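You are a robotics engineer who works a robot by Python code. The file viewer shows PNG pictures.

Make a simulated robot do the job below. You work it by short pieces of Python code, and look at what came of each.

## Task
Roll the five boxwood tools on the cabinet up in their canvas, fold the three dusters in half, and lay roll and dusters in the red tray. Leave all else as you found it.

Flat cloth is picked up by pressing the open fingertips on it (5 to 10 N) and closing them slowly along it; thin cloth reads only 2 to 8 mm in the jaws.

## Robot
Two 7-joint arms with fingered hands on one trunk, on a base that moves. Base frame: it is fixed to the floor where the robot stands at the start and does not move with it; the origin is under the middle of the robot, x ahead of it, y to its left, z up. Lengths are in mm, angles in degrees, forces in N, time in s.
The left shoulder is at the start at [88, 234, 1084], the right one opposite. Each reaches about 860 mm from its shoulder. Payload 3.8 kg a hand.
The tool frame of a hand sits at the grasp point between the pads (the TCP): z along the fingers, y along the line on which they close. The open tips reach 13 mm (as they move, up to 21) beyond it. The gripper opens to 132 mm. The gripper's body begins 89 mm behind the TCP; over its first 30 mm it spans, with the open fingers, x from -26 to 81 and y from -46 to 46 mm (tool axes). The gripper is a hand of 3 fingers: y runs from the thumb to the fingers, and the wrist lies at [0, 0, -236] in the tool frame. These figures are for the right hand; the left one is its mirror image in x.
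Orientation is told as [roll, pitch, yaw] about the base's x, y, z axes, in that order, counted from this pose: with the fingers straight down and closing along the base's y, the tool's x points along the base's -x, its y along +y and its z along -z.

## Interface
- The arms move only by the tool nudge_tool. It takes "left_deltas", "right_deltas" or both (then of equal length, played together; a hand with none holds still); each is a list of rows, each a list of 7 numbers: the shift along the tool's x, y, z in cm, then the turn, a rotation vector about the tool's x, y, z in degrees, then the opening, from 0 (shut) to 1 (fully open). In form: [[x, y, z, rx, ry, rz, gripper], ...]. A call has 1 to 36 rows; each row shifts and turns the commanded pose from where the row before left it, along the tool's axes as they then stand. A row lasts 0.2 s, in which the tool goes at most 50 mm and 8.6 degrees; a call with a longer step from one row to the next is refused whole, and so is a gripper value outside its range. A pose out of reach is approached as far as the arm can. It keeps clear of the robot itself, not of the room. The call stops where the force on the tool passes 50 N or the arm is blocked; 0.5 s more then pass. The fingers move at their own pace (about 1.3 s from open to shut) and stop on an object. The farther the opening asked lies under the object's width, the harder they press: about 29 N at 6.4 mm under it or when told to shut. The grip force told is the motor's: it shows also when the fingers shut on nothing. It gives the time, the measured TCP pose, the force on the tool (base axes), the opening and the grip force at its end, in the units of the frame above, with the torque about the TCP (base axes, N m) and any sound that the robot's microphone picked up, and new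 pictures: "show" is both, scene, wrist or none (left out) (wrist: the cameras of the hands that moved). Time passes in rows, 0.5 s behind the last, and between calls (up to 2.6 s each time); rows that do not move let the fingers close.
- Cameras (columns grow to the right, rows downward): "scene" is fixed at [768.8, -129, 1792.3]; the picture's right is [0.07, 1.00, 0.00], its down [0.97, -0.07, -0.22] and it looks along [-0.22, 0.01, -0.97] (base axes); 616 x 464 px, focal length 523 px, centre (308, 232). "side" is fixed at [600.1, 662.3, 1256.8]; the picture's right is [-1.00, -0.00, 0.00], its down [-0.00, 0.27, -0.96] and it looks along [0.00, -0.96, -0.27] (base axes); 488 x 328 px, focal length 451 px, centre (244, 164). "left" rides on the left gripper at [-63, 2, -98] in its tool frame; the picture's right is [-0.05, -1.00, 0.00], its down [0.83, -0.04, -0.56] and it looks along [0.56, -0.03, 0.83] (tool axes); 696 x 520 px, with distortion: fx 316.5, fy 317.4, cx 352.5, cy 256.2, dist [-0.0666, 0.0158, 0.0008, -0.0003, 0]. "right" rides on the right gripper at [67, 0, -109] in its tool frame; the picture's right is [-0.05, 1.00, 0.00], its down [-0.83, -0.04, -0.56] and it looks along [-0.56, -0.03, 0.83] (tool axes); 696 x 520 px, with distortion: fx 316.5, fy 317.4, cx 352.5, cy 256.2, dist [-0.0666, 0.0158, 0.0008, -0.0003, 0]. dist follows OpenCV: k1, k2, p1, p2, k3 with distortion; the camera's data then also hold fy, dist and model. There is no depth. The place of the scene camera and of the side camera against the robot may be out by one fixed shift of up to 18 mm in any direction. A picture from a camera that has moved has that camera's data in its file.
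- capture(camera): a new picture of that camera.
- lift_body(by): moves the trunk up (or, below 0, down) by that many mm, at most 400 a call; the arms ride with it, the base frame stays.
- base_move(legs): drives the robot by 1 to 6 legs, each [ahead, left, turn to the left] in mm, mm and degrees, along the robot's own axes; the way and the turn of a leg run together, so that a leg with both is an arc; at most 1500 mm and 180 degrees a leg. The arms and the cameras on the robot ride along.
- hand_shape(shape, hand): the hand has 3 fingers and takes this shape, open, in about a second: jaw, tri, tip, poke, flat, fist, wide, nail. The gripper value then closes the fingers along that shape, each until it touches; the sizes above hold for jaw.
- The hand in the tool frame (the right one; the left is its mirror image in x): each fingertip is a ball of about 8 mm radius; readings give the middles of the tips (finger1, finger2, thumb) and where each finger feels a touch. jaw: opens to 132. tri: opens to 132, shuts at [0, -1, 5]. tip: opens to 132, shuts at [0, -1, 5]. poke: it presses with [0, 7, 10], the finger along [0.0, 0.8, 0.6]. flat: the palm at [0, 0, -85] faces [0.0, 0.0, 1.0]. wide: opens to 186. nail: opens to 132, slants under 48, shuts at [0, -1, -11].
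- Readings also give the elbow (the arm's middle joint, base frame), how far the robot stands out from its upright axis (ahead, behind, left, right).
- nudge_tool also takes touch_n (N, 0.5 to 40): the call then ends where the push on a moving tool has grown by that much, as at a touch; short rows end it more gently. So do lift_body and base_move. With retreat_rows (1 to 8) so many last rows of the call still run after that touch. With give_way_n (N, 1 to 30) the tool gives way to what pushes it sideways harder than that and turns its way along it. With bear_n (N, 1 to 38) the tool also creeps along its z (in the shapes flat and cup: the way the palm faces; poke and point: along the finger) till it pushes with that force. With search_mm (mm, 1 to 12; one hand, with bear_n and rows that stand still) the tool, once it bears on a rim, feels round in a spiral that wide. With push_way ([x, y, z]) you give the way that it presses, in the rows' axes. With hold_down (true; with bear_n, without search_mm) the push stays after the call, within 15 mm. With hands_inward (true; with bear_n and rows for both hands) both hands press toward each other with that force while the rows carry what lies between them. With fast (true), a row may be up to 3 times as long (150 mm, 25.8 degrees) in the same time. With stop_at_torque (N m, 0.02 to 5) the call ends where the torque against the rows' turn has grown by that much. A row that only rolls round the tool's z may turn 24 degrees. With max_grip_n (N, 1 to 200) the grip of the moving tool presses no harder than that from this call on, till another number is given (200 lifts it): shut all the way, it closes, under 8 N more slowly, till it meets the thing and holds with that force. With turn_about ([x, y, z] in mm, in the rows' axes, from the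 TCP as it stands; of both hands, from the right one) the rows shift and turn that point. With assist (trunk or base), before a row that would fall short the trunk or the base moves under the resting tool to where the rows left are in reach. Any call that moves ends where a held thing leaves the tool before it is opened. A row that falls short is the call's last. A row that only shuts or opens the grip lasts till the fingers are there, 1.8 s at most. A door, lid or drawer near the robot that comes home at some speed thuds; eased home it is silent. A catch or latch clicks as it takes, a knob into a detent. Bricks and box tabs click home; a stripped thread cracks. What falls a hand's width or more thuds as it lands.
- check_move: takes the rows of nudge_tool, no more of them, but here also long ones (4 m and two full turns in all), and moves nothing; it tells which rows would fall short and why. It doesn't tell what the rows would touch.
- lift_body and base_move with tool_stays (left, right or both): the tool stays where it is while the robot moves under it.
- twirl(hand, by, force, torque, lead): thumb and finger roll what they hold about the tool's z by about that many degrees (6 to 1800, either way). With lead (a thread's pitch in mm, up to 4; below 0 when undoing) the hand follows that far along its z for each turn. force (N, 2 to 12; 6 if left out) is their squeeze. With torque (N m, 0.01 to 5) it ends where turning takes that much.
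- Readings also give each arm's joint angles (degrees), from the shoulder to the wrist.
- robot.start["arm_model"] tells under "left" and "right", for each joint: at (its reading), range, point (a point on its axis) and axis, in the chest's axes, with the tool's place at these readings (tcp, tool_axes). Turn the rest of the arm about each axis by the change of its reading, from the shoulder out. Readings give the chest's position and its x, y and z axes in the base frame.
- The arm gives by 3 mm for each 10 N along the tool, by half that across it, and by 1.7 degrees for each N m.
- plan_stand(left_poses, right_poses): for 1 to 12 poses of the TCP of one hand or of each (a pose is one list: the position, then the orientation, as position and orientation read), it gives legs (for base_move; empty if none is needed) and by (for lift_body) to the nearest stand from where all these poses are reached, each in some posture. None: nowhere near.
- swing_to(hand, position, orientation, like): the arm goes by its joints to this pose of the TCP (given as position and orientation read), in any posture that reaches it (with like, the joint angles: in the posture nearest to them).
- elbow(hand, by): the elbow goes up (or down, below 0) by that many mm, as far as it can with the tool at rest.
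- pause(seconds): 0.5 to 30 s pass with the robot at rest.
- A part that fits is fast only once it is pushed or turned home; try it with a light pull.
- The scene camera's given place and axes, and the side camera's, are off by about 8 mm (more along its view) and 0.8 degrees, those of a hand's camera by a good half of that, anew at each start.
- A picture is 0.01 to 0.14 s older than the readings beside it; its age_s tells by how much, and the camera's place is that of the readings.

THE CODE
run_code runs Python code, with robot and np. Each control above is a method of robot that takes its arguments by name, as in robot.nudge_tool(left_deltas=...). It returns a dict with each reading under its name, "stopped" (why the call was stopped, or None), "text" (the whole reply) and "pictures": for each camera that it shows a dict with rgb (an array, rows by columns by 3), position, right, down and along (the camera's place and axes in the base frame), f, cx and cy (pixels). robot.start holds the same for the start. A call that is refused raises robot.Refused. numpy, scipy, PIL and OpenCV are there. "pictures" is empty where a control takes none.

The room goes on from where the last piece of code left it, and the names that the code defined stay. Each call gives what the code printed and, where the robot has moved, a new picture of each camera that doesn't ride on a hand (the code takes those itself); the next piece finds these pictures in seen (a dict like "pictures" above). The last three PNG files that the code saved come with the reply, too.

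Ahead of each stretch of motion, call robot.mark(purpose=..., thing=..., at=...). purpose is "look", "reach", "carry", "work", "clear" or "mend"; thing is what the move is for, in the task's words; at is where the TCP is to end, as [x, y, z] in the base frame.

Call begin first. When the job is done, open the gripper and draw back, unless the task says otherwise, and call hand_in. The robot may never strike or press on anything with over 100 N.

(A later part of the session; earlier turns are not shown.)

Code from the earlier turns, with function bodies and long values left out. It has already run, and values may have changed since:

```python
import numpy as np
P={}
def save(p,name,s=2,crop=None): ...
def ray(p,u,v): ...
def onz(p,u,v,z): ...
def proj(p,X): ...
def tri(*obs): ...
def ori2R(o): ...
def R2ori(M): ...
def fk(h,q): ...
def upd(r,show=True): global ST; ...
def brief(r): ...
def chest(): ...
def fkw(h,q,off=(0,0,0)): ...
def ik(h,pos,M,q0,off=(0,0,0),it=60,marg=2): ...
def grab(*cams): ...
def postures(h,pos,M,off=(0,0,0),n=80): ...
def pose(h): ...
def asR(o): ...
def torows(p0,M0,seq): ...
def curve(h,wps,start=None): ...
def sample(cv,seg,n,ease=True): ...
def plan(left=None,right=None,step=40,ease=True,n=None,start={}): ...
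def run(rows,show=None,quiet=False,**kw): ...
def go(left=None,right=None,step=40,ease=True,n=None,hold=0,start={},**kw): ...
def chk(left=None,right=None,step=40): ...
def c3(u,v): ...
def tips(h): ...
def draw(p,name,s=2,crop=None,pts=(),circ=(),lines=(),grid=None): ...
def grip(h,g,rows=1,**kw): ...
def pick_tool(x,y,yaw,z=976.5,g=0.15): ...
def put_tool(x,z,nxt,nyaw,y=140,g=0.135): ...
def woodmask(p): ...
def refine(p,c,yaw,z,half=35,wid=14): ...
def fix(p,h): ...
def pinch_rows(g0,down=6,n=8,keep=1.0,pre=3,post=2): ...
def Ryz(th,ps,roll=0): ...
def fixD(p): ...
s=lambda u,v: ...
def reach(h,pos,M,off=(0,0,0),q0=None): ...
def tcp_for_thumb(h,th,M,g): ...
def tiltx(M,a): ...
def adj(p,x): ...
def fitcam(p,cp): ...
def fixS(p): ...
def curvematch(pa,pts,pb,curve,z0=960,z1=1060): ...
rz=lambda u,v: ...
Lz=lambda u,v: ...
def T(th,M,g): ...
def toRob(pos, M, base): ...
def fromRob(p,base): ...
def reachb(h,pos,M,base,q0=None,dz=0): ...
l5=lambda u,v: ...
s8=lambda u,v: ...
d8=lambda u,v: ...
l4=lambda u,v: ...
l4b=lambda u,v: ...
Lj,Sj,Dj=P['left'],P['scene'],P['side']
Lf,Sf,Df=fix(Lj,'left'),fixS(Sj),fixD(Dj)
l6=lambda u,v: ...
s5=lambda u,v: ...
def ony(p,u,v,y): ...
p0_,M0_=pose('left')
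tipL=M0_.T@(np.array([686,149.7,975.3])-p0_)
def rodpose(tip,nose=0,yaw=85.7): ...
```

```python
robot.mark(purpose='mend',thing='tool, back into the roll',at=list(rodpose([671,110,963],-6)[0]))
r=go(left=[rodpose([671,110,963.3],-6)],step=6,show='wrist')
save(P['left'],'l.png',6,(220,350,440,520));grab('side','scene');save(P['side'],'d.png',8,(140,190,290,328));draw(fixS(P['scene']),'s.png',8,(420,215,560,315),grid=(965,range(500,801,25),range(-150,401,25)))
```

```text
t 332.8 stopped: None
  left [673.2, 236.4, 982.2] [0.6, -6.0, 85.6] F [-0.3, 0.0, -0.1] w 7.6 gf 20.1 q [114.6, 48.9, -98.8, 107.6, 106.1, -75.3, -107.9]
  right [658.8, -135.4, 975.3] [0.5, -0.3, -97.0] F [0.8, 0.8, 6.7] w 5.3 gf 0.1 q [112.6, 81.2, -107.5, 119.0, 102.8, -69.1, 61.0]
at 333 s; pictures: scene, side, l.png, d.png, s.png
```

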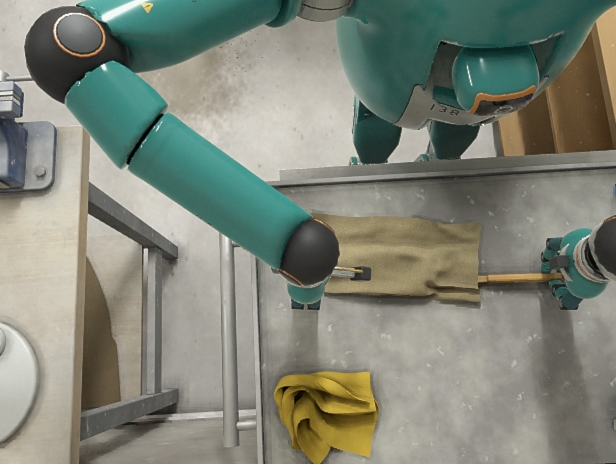

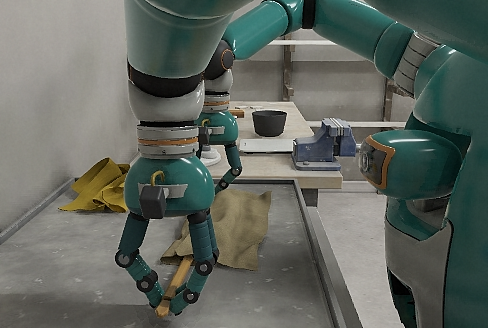

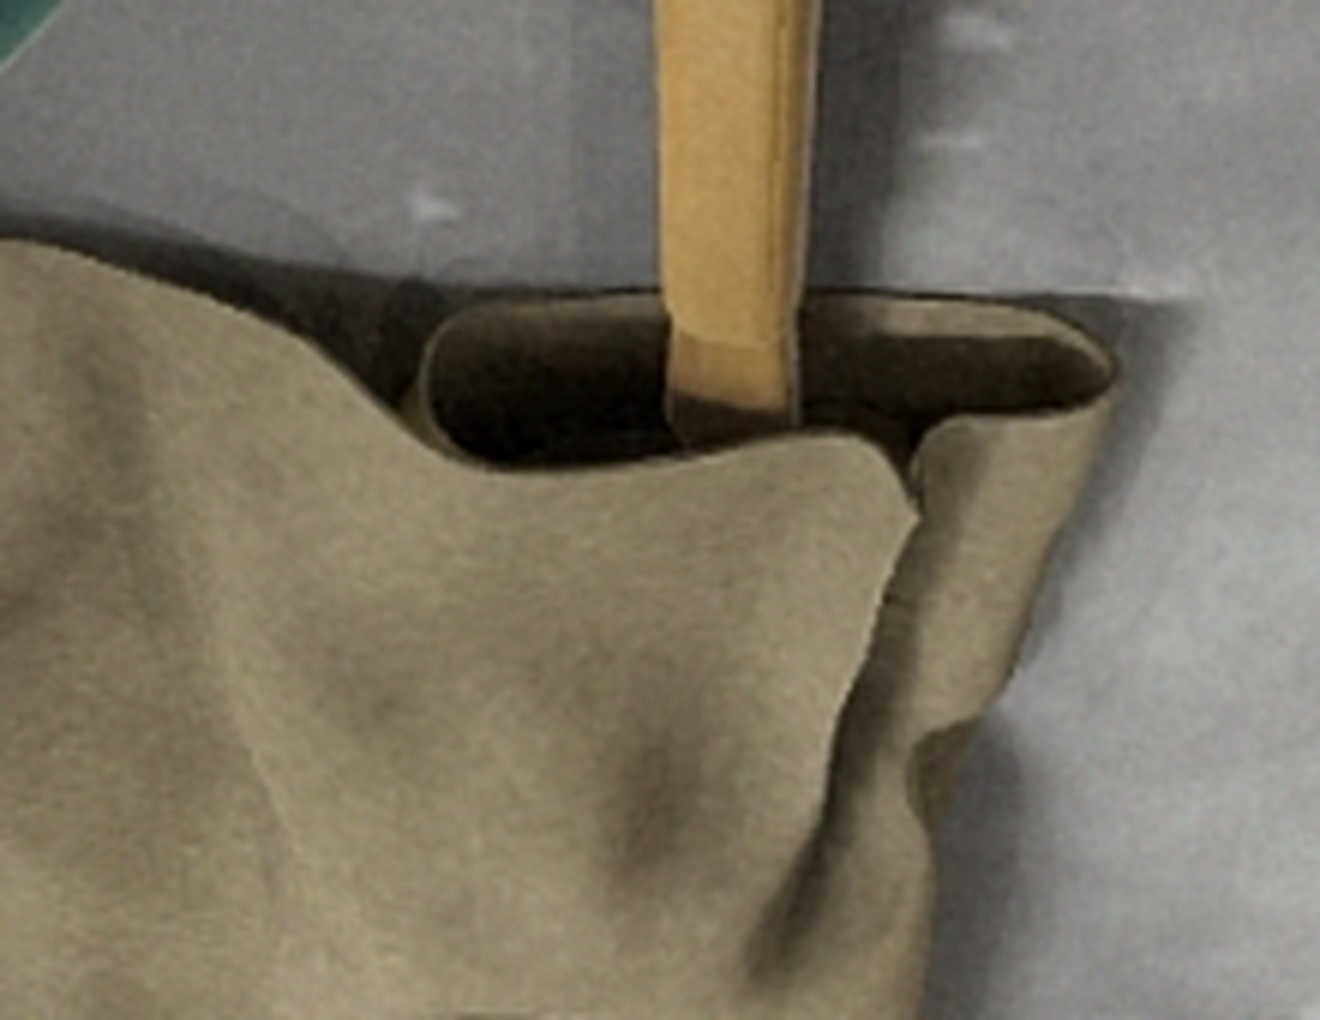

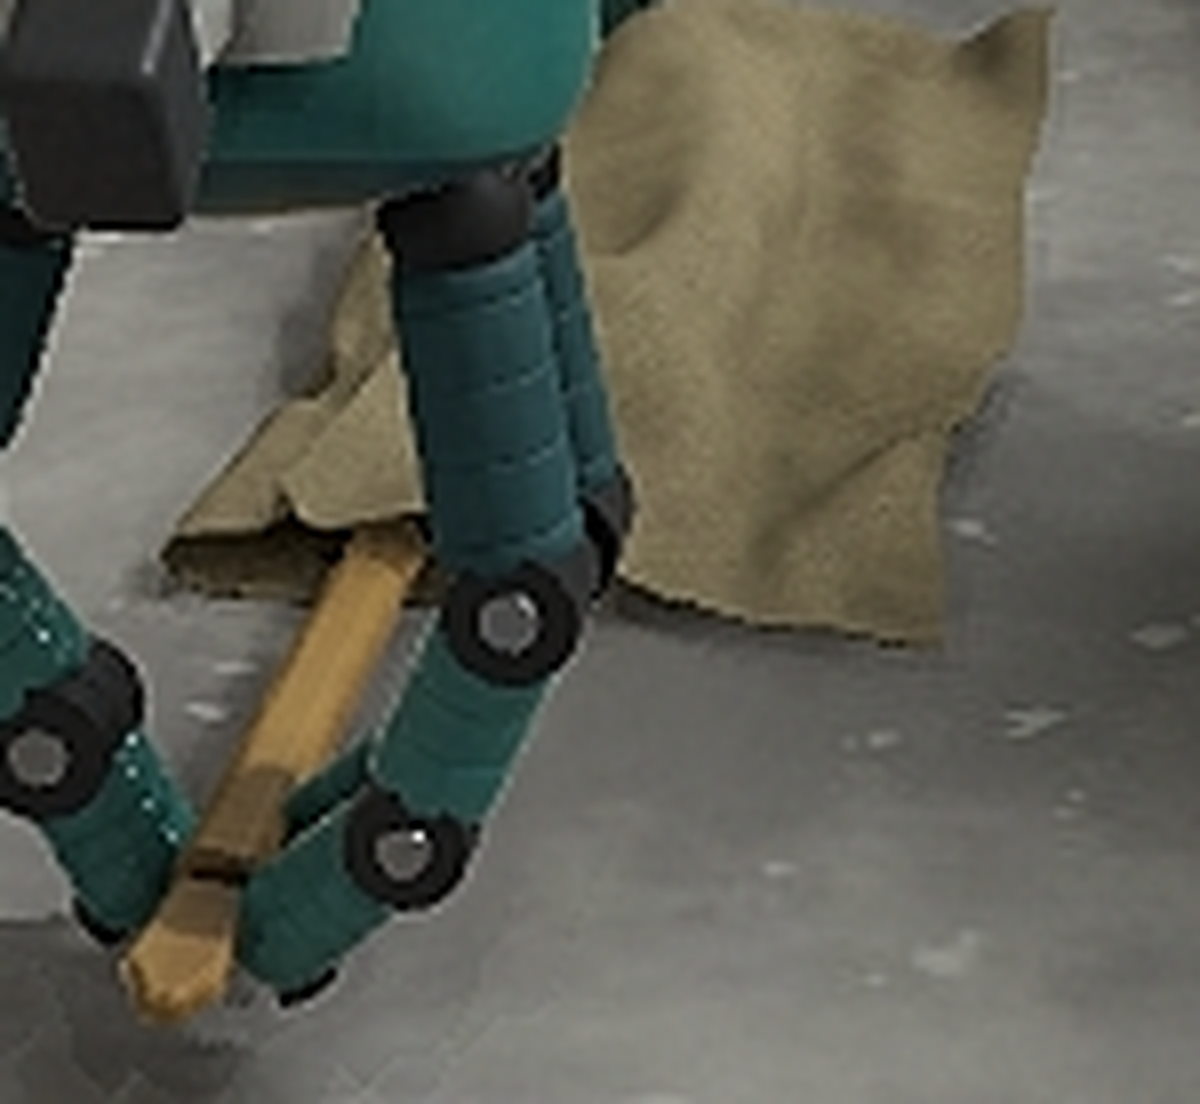

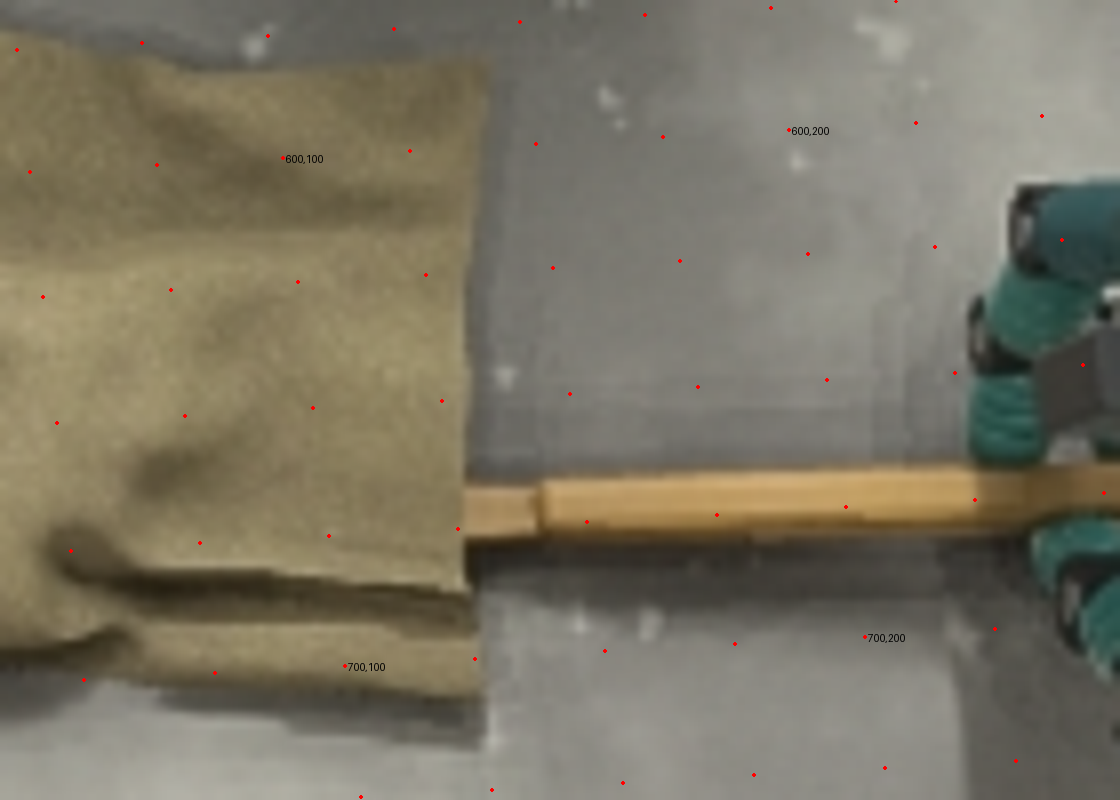

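```python
robot.mark(purpose='mend',thing='tool, back into the roll',at=list(rodpose([657,116,963],-5)[0]))
r=go(left=[rodpose([671,110,980],1)],step=8,show='wrist')
save(P['left'],'l0.png',6,(220,350,440,520))
r=go(left=[rodpose([668,119,978],0),rodpose([658,119,963.5],-5)],step=8,show='wrist')
save(P['left'],'l.png',6,(220,350,440,520));grab('side','scene');save(P['side'],'d.png',8,(140,190,290,328))
```

```text
t 334.7 stopped: None
  left [673.3, 238.6, 983.4] [0.0, 1.0, 85.7] F [-0.2, -0.1, -0.2] w 7.6 gf 20.2 q [111.9, 54.3, -96.7, 110.3, 105.9, -70.5, -110.3]
  right [658.9, -135.4, 975.3] [0.6, -0.3, -97.0] F [0.9, 0.9, 8.9] w 5.3 gf 0.6 q [112.5, 81.2, -107.5, 118.9, 102.7, -69.1, 61.0]
t 336.2 stopped: None
  left [661.0, 246.8, 980.3] [-0.2, -5.2, 85.9] F [-0.1, 0.2, -0.1] w 7.6 gf 20.1 q [114.8, 51.9, -99.3, 112.3, 104.6, -73.6, -105.8]
  right [658.9, -135.5, 975.3] [0.5, -0.3, -97.0] F [0.7, 1.1, 7.4] w 5.3 gf 0.7 q [112.7, 81.3, -107.4, 119.0, 102.8, -69.2, 61.0]
at 336 s; pictures: scene, side, l0.png, l.png, d.png
```

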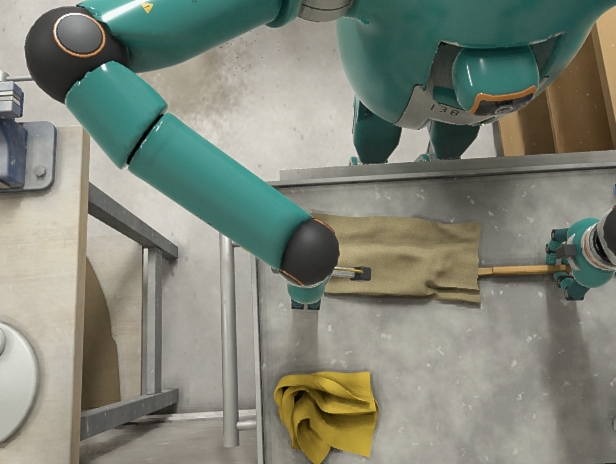

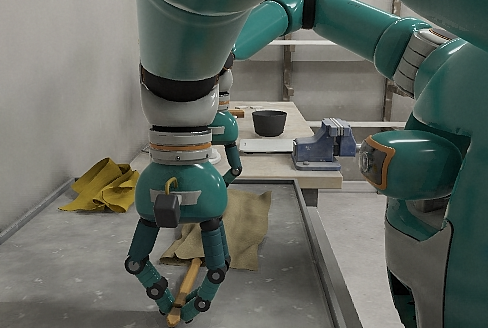

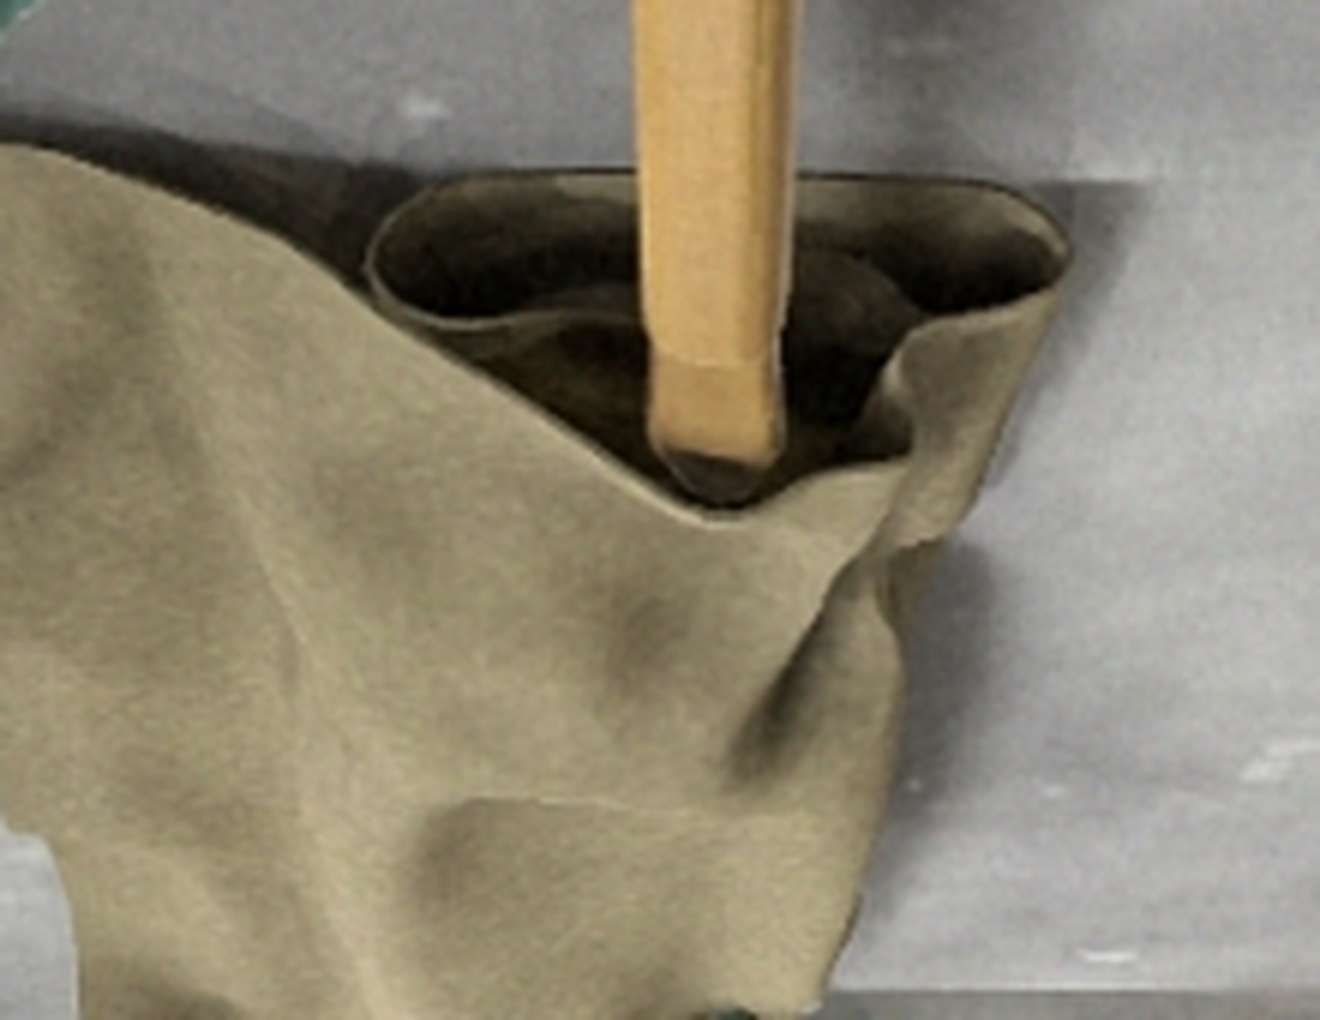

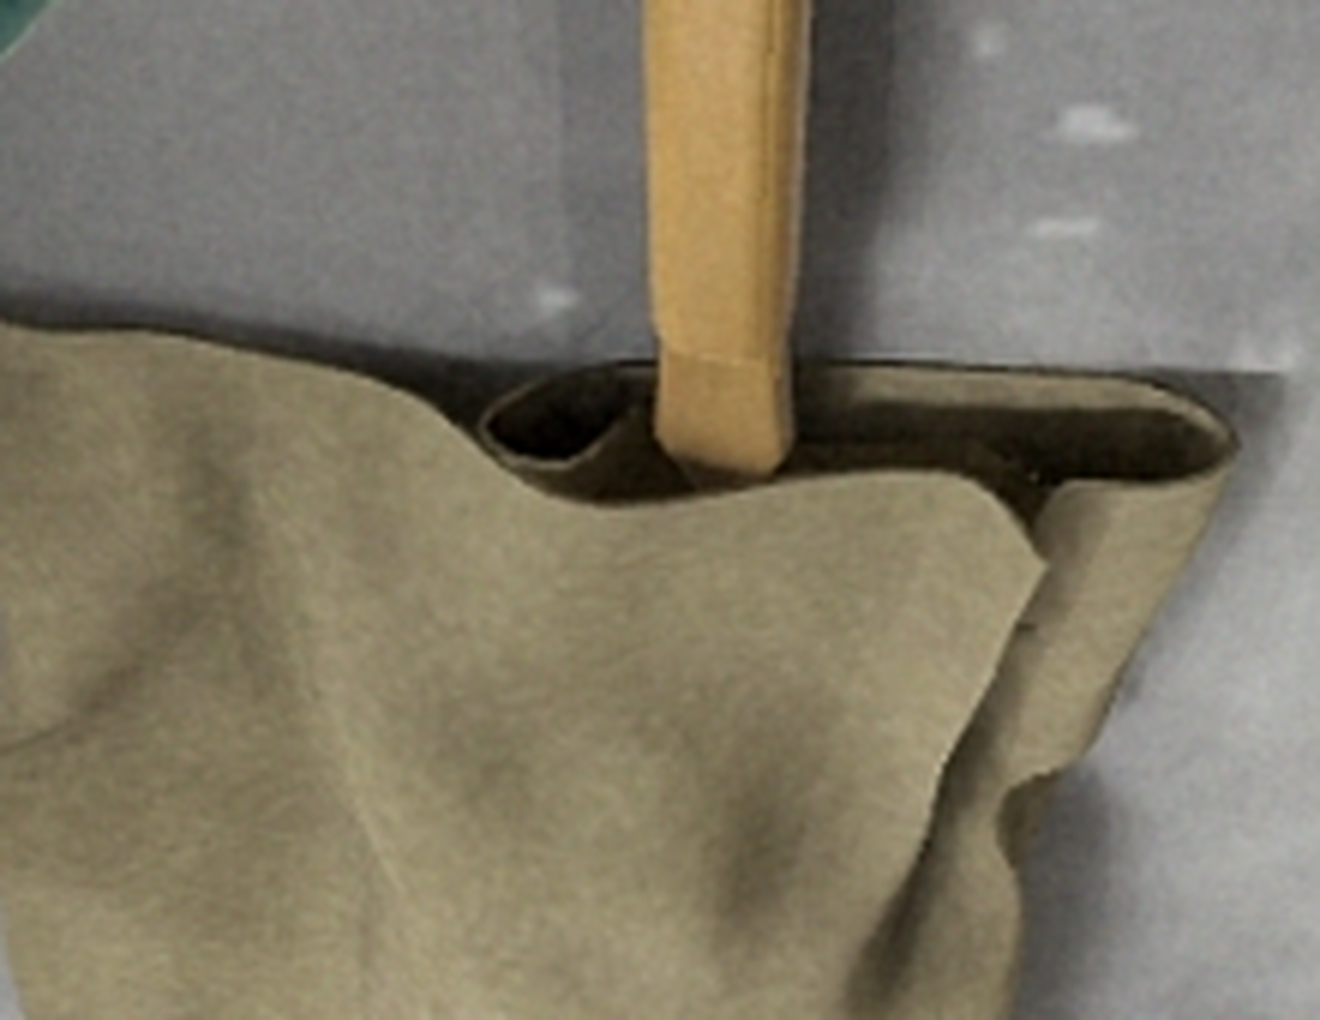

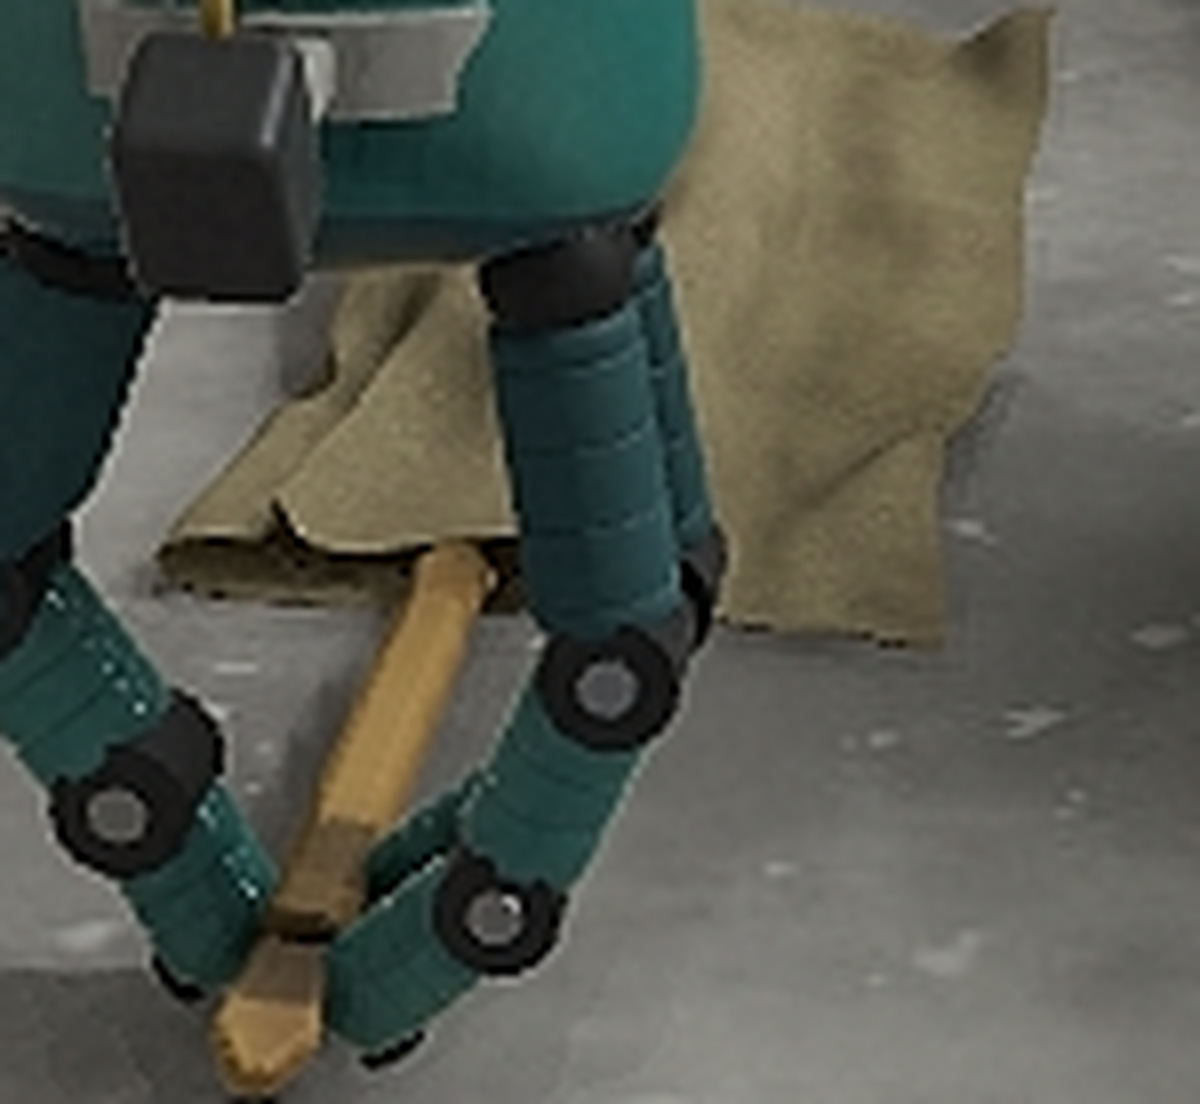

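```python
robot.mark(purpose='mend',thing='tool, back into the roll',at=list(rodpose([684,70,967],-2.5,84)[0]))
r=go(left=[rodpose([664,116,972],-2,85),rodpose([678,108,972],-2,84),rodpose([683,95,969],-2.5,84),rodpose([684,70,967],-2.5,84)],step=7,show='wrist')
save(P['left'],'l.png',5,(220,310,440,520));grab('side','scene');save(P['side'],'d.png',8,(140,190,290,328));draw(fixS(P['scene']),'s.png',6,(360,205,560,315),grid=(965,range(500,801,25),range(-150,401,25)))
```

```text
t 339.1 stopped: None
  left [690.2, 197.0, 978.7] [0.5, -1.9, 84.2] F [0.0, 0.1, -0.4] w 7.6 gf 20.2 q [113.9, 44.5, -97.2, 101.5, 107.6, -72.9, -110.9]
  right [658.9, -135.4, 975.3] [0.5, -0.3, -97.0] F [0.6, 0.8, 7.0] w 5.3 gf 0.4 q [113.0, 81.6, -107.1, 119.3, 102.8, -69.5, 61.2]
at 339 s; pictures: scene, side, l.png, d.png, s.png
```

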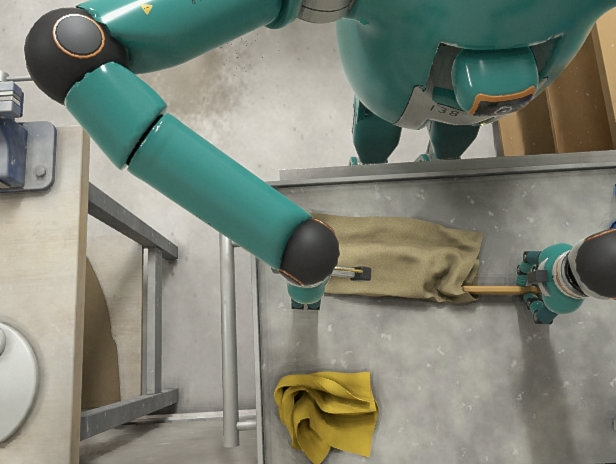

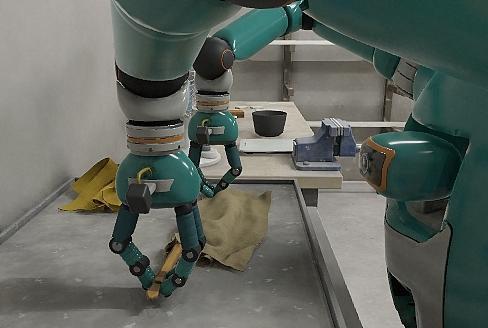

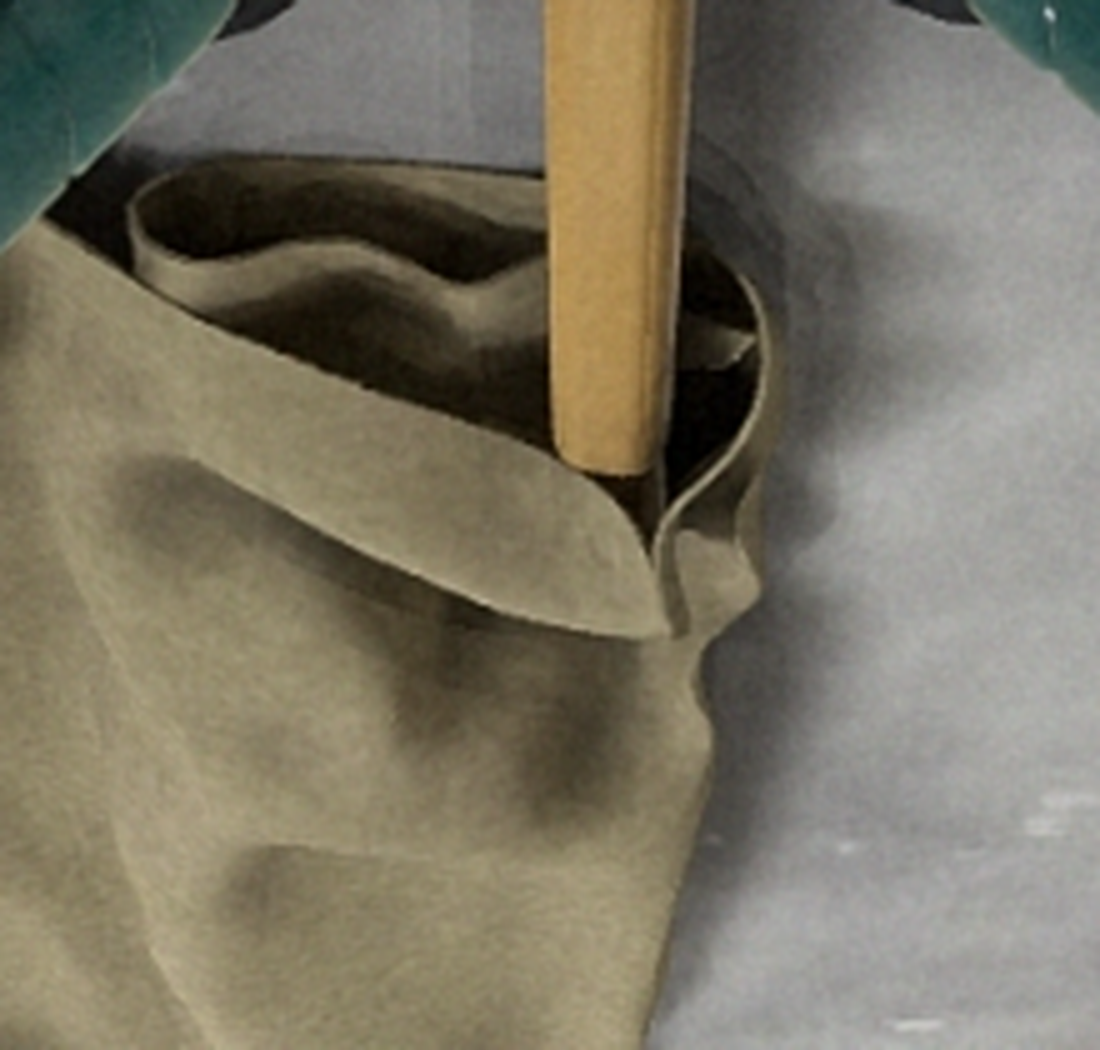

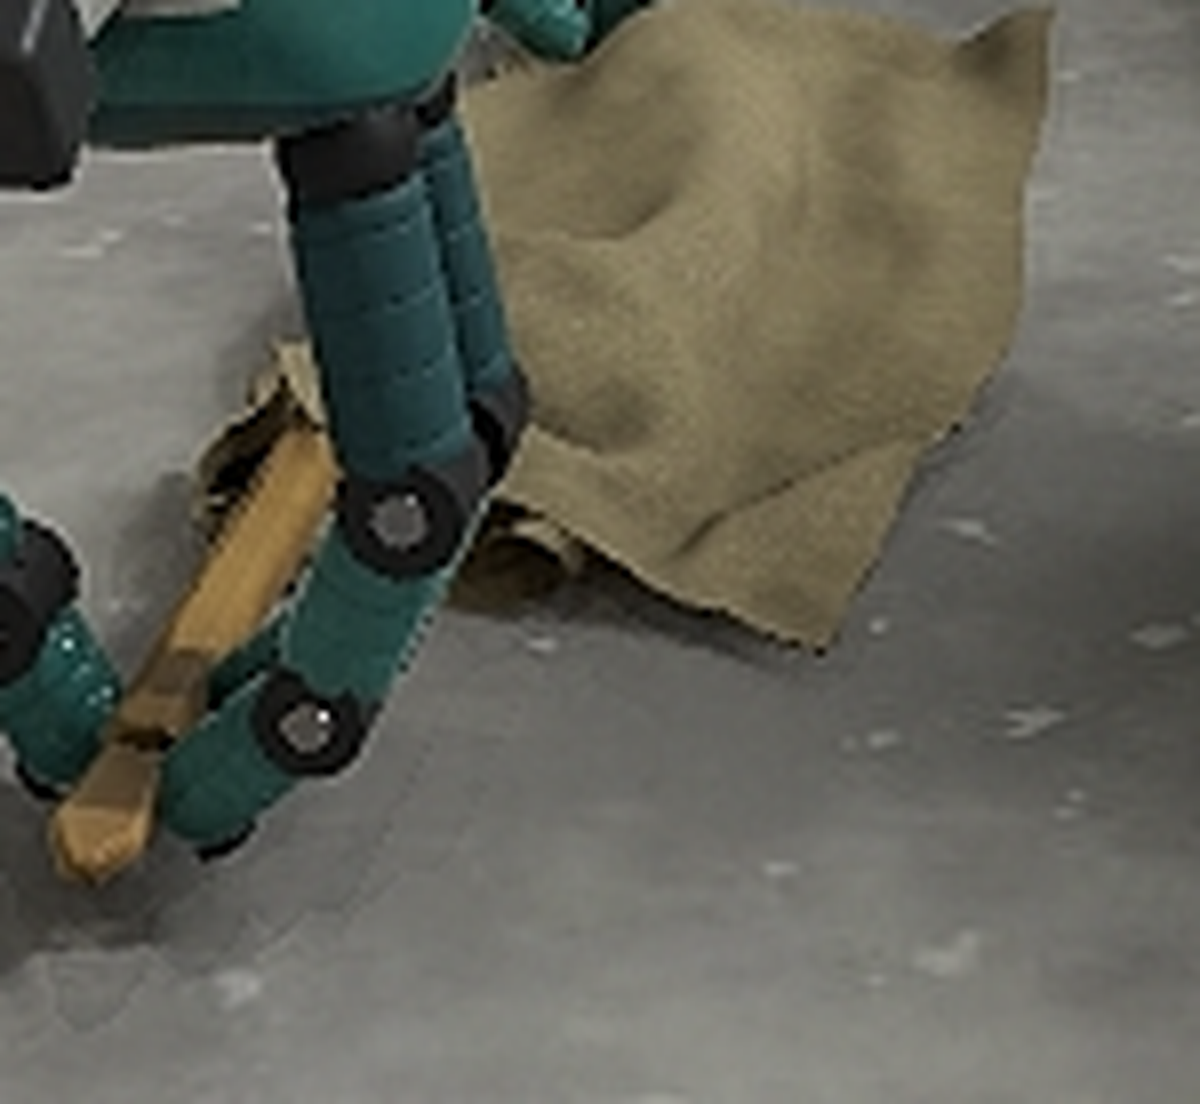

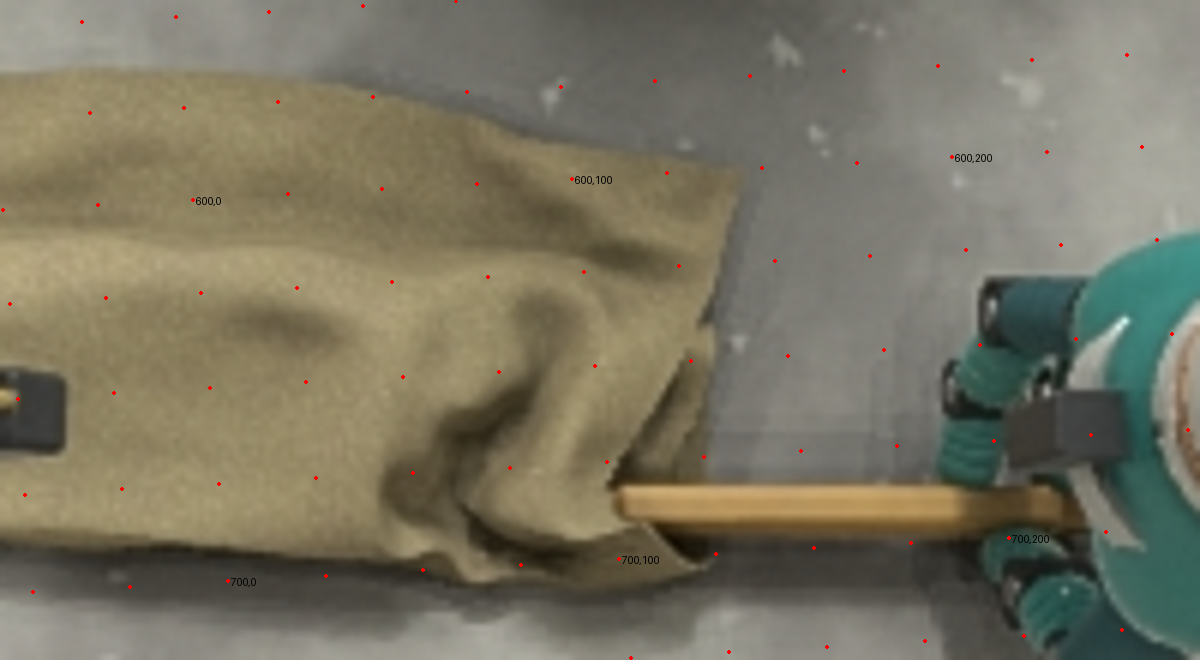

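```python
grab('right','side','scene','left');Rk,Dk,Sk=P['right'],P['side'],P['scene']
save(Rk,'r.png',2);save(Dk,'d.png',10,(180,170,290,280));draw(fixS(Sk),'s.png',4,(250,170,560,400),grid=(965,range(500,851,50),range(-200,401,50)))
```

```text
at 339 s; pictures: r.png, d.png, s.png
```

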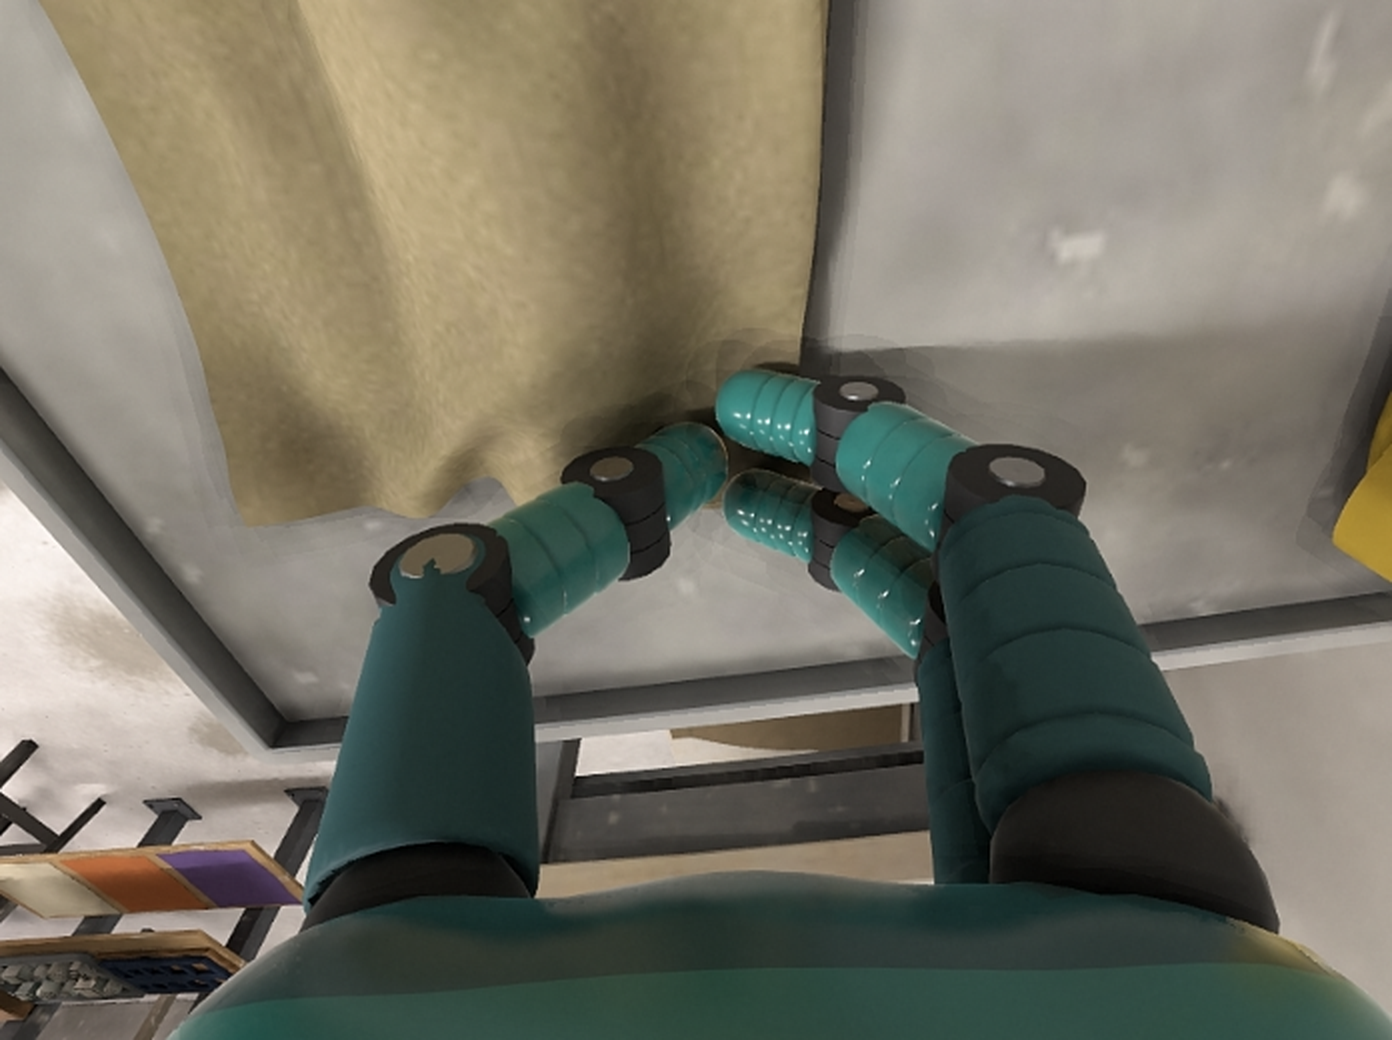

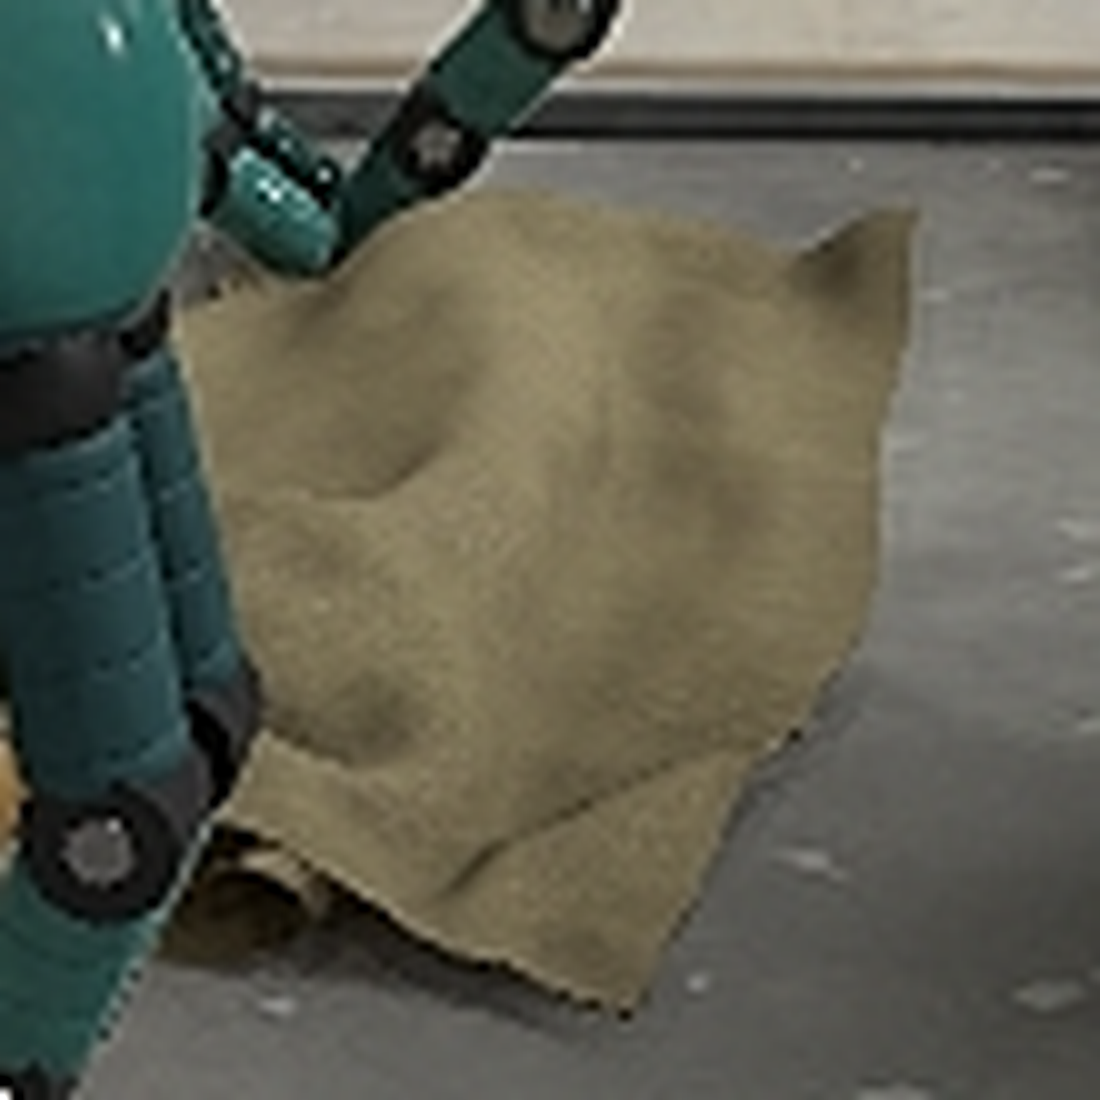

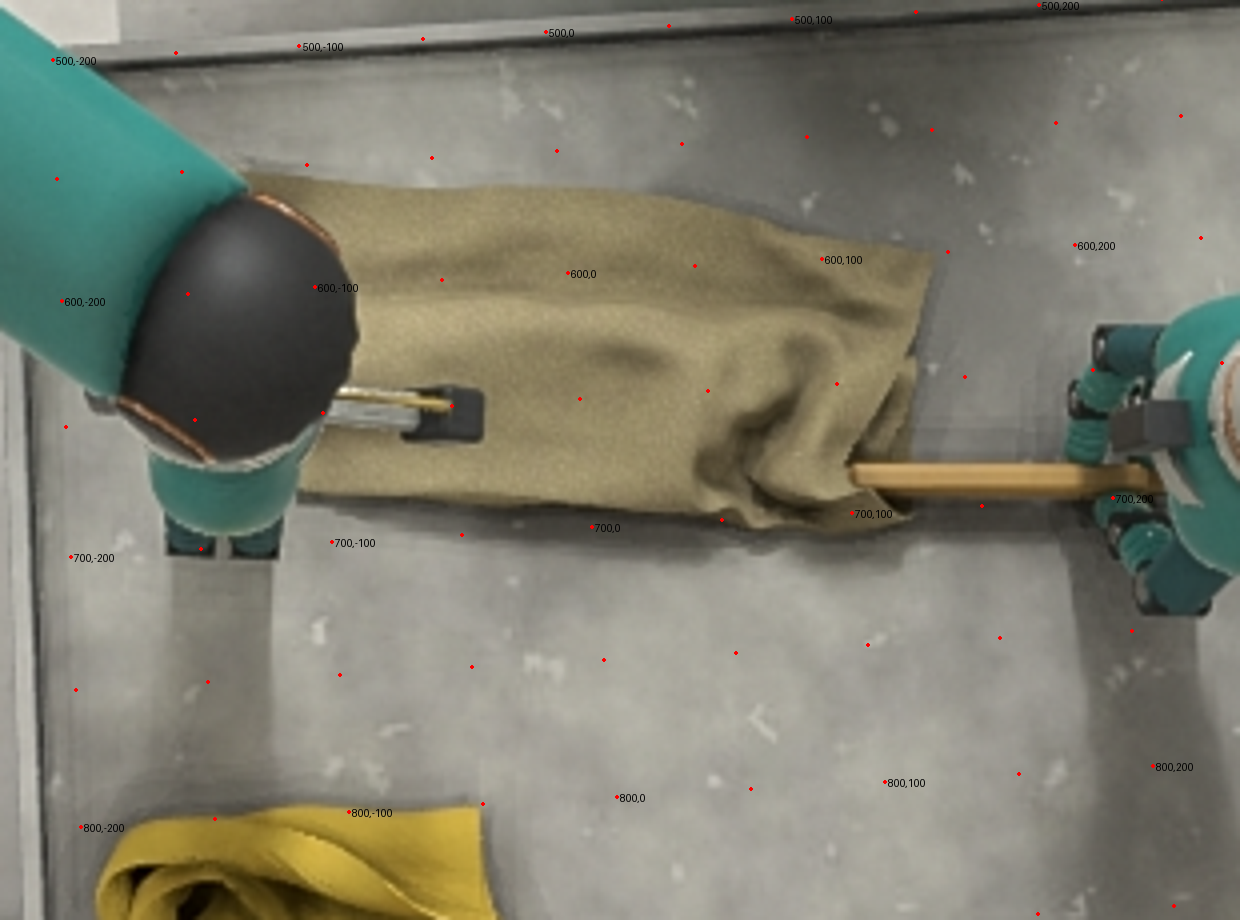

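```python
cR=tri((fix(Rk,'right'),247/2,527/2),(fixD(Dk),180+917/10-.5,170+210/10-.5));print(cR)
robot.mark(purpose='mend',thing='canvas tail, right corner',at=[562,-112,976])
r=go(right=[([655,-134,1000],[0,0,-97],0.1),([610,-122,1012],[0,0,-97],0.18),([562,-112,1000],[0,0,-97],0.22)],step=22,show='both',max_grip_n=10)
Rl=P['right'];grab('side')
draw(fix(Rl,'right'),'r.png',3,(180,60,520,400),pts=[cR[0]],grid=(965,range(530,601,10),range(-140,-70,10)));save(P['side'],'d.png',8,(180,150,310,280))
```

```text
(array([ 549.1, -132. ,  973.8]), [1.5, 1.5])
t 341.0 stopped: None
  left [690.1, 197.4, 978.2] [0.5, -2.4, 84.2] F [-0.2, 0.1, -0.4] w 7.6 gf 20.0 q [114.1, 44.3, -97.3, 101.5, 107.4, -73.2, -110.7]
  right [561.3, -112.8, 997.6] [-0.2, 0.1, -97.0] F [0.1, -0.1, 0.0] w 28.3 gf 0.2 q [119.0, 89.8, -106.2, 139.5, 103.2, -71.9, 74.1]
at 341 s; pictures: scene, side, r.png, d.png
```

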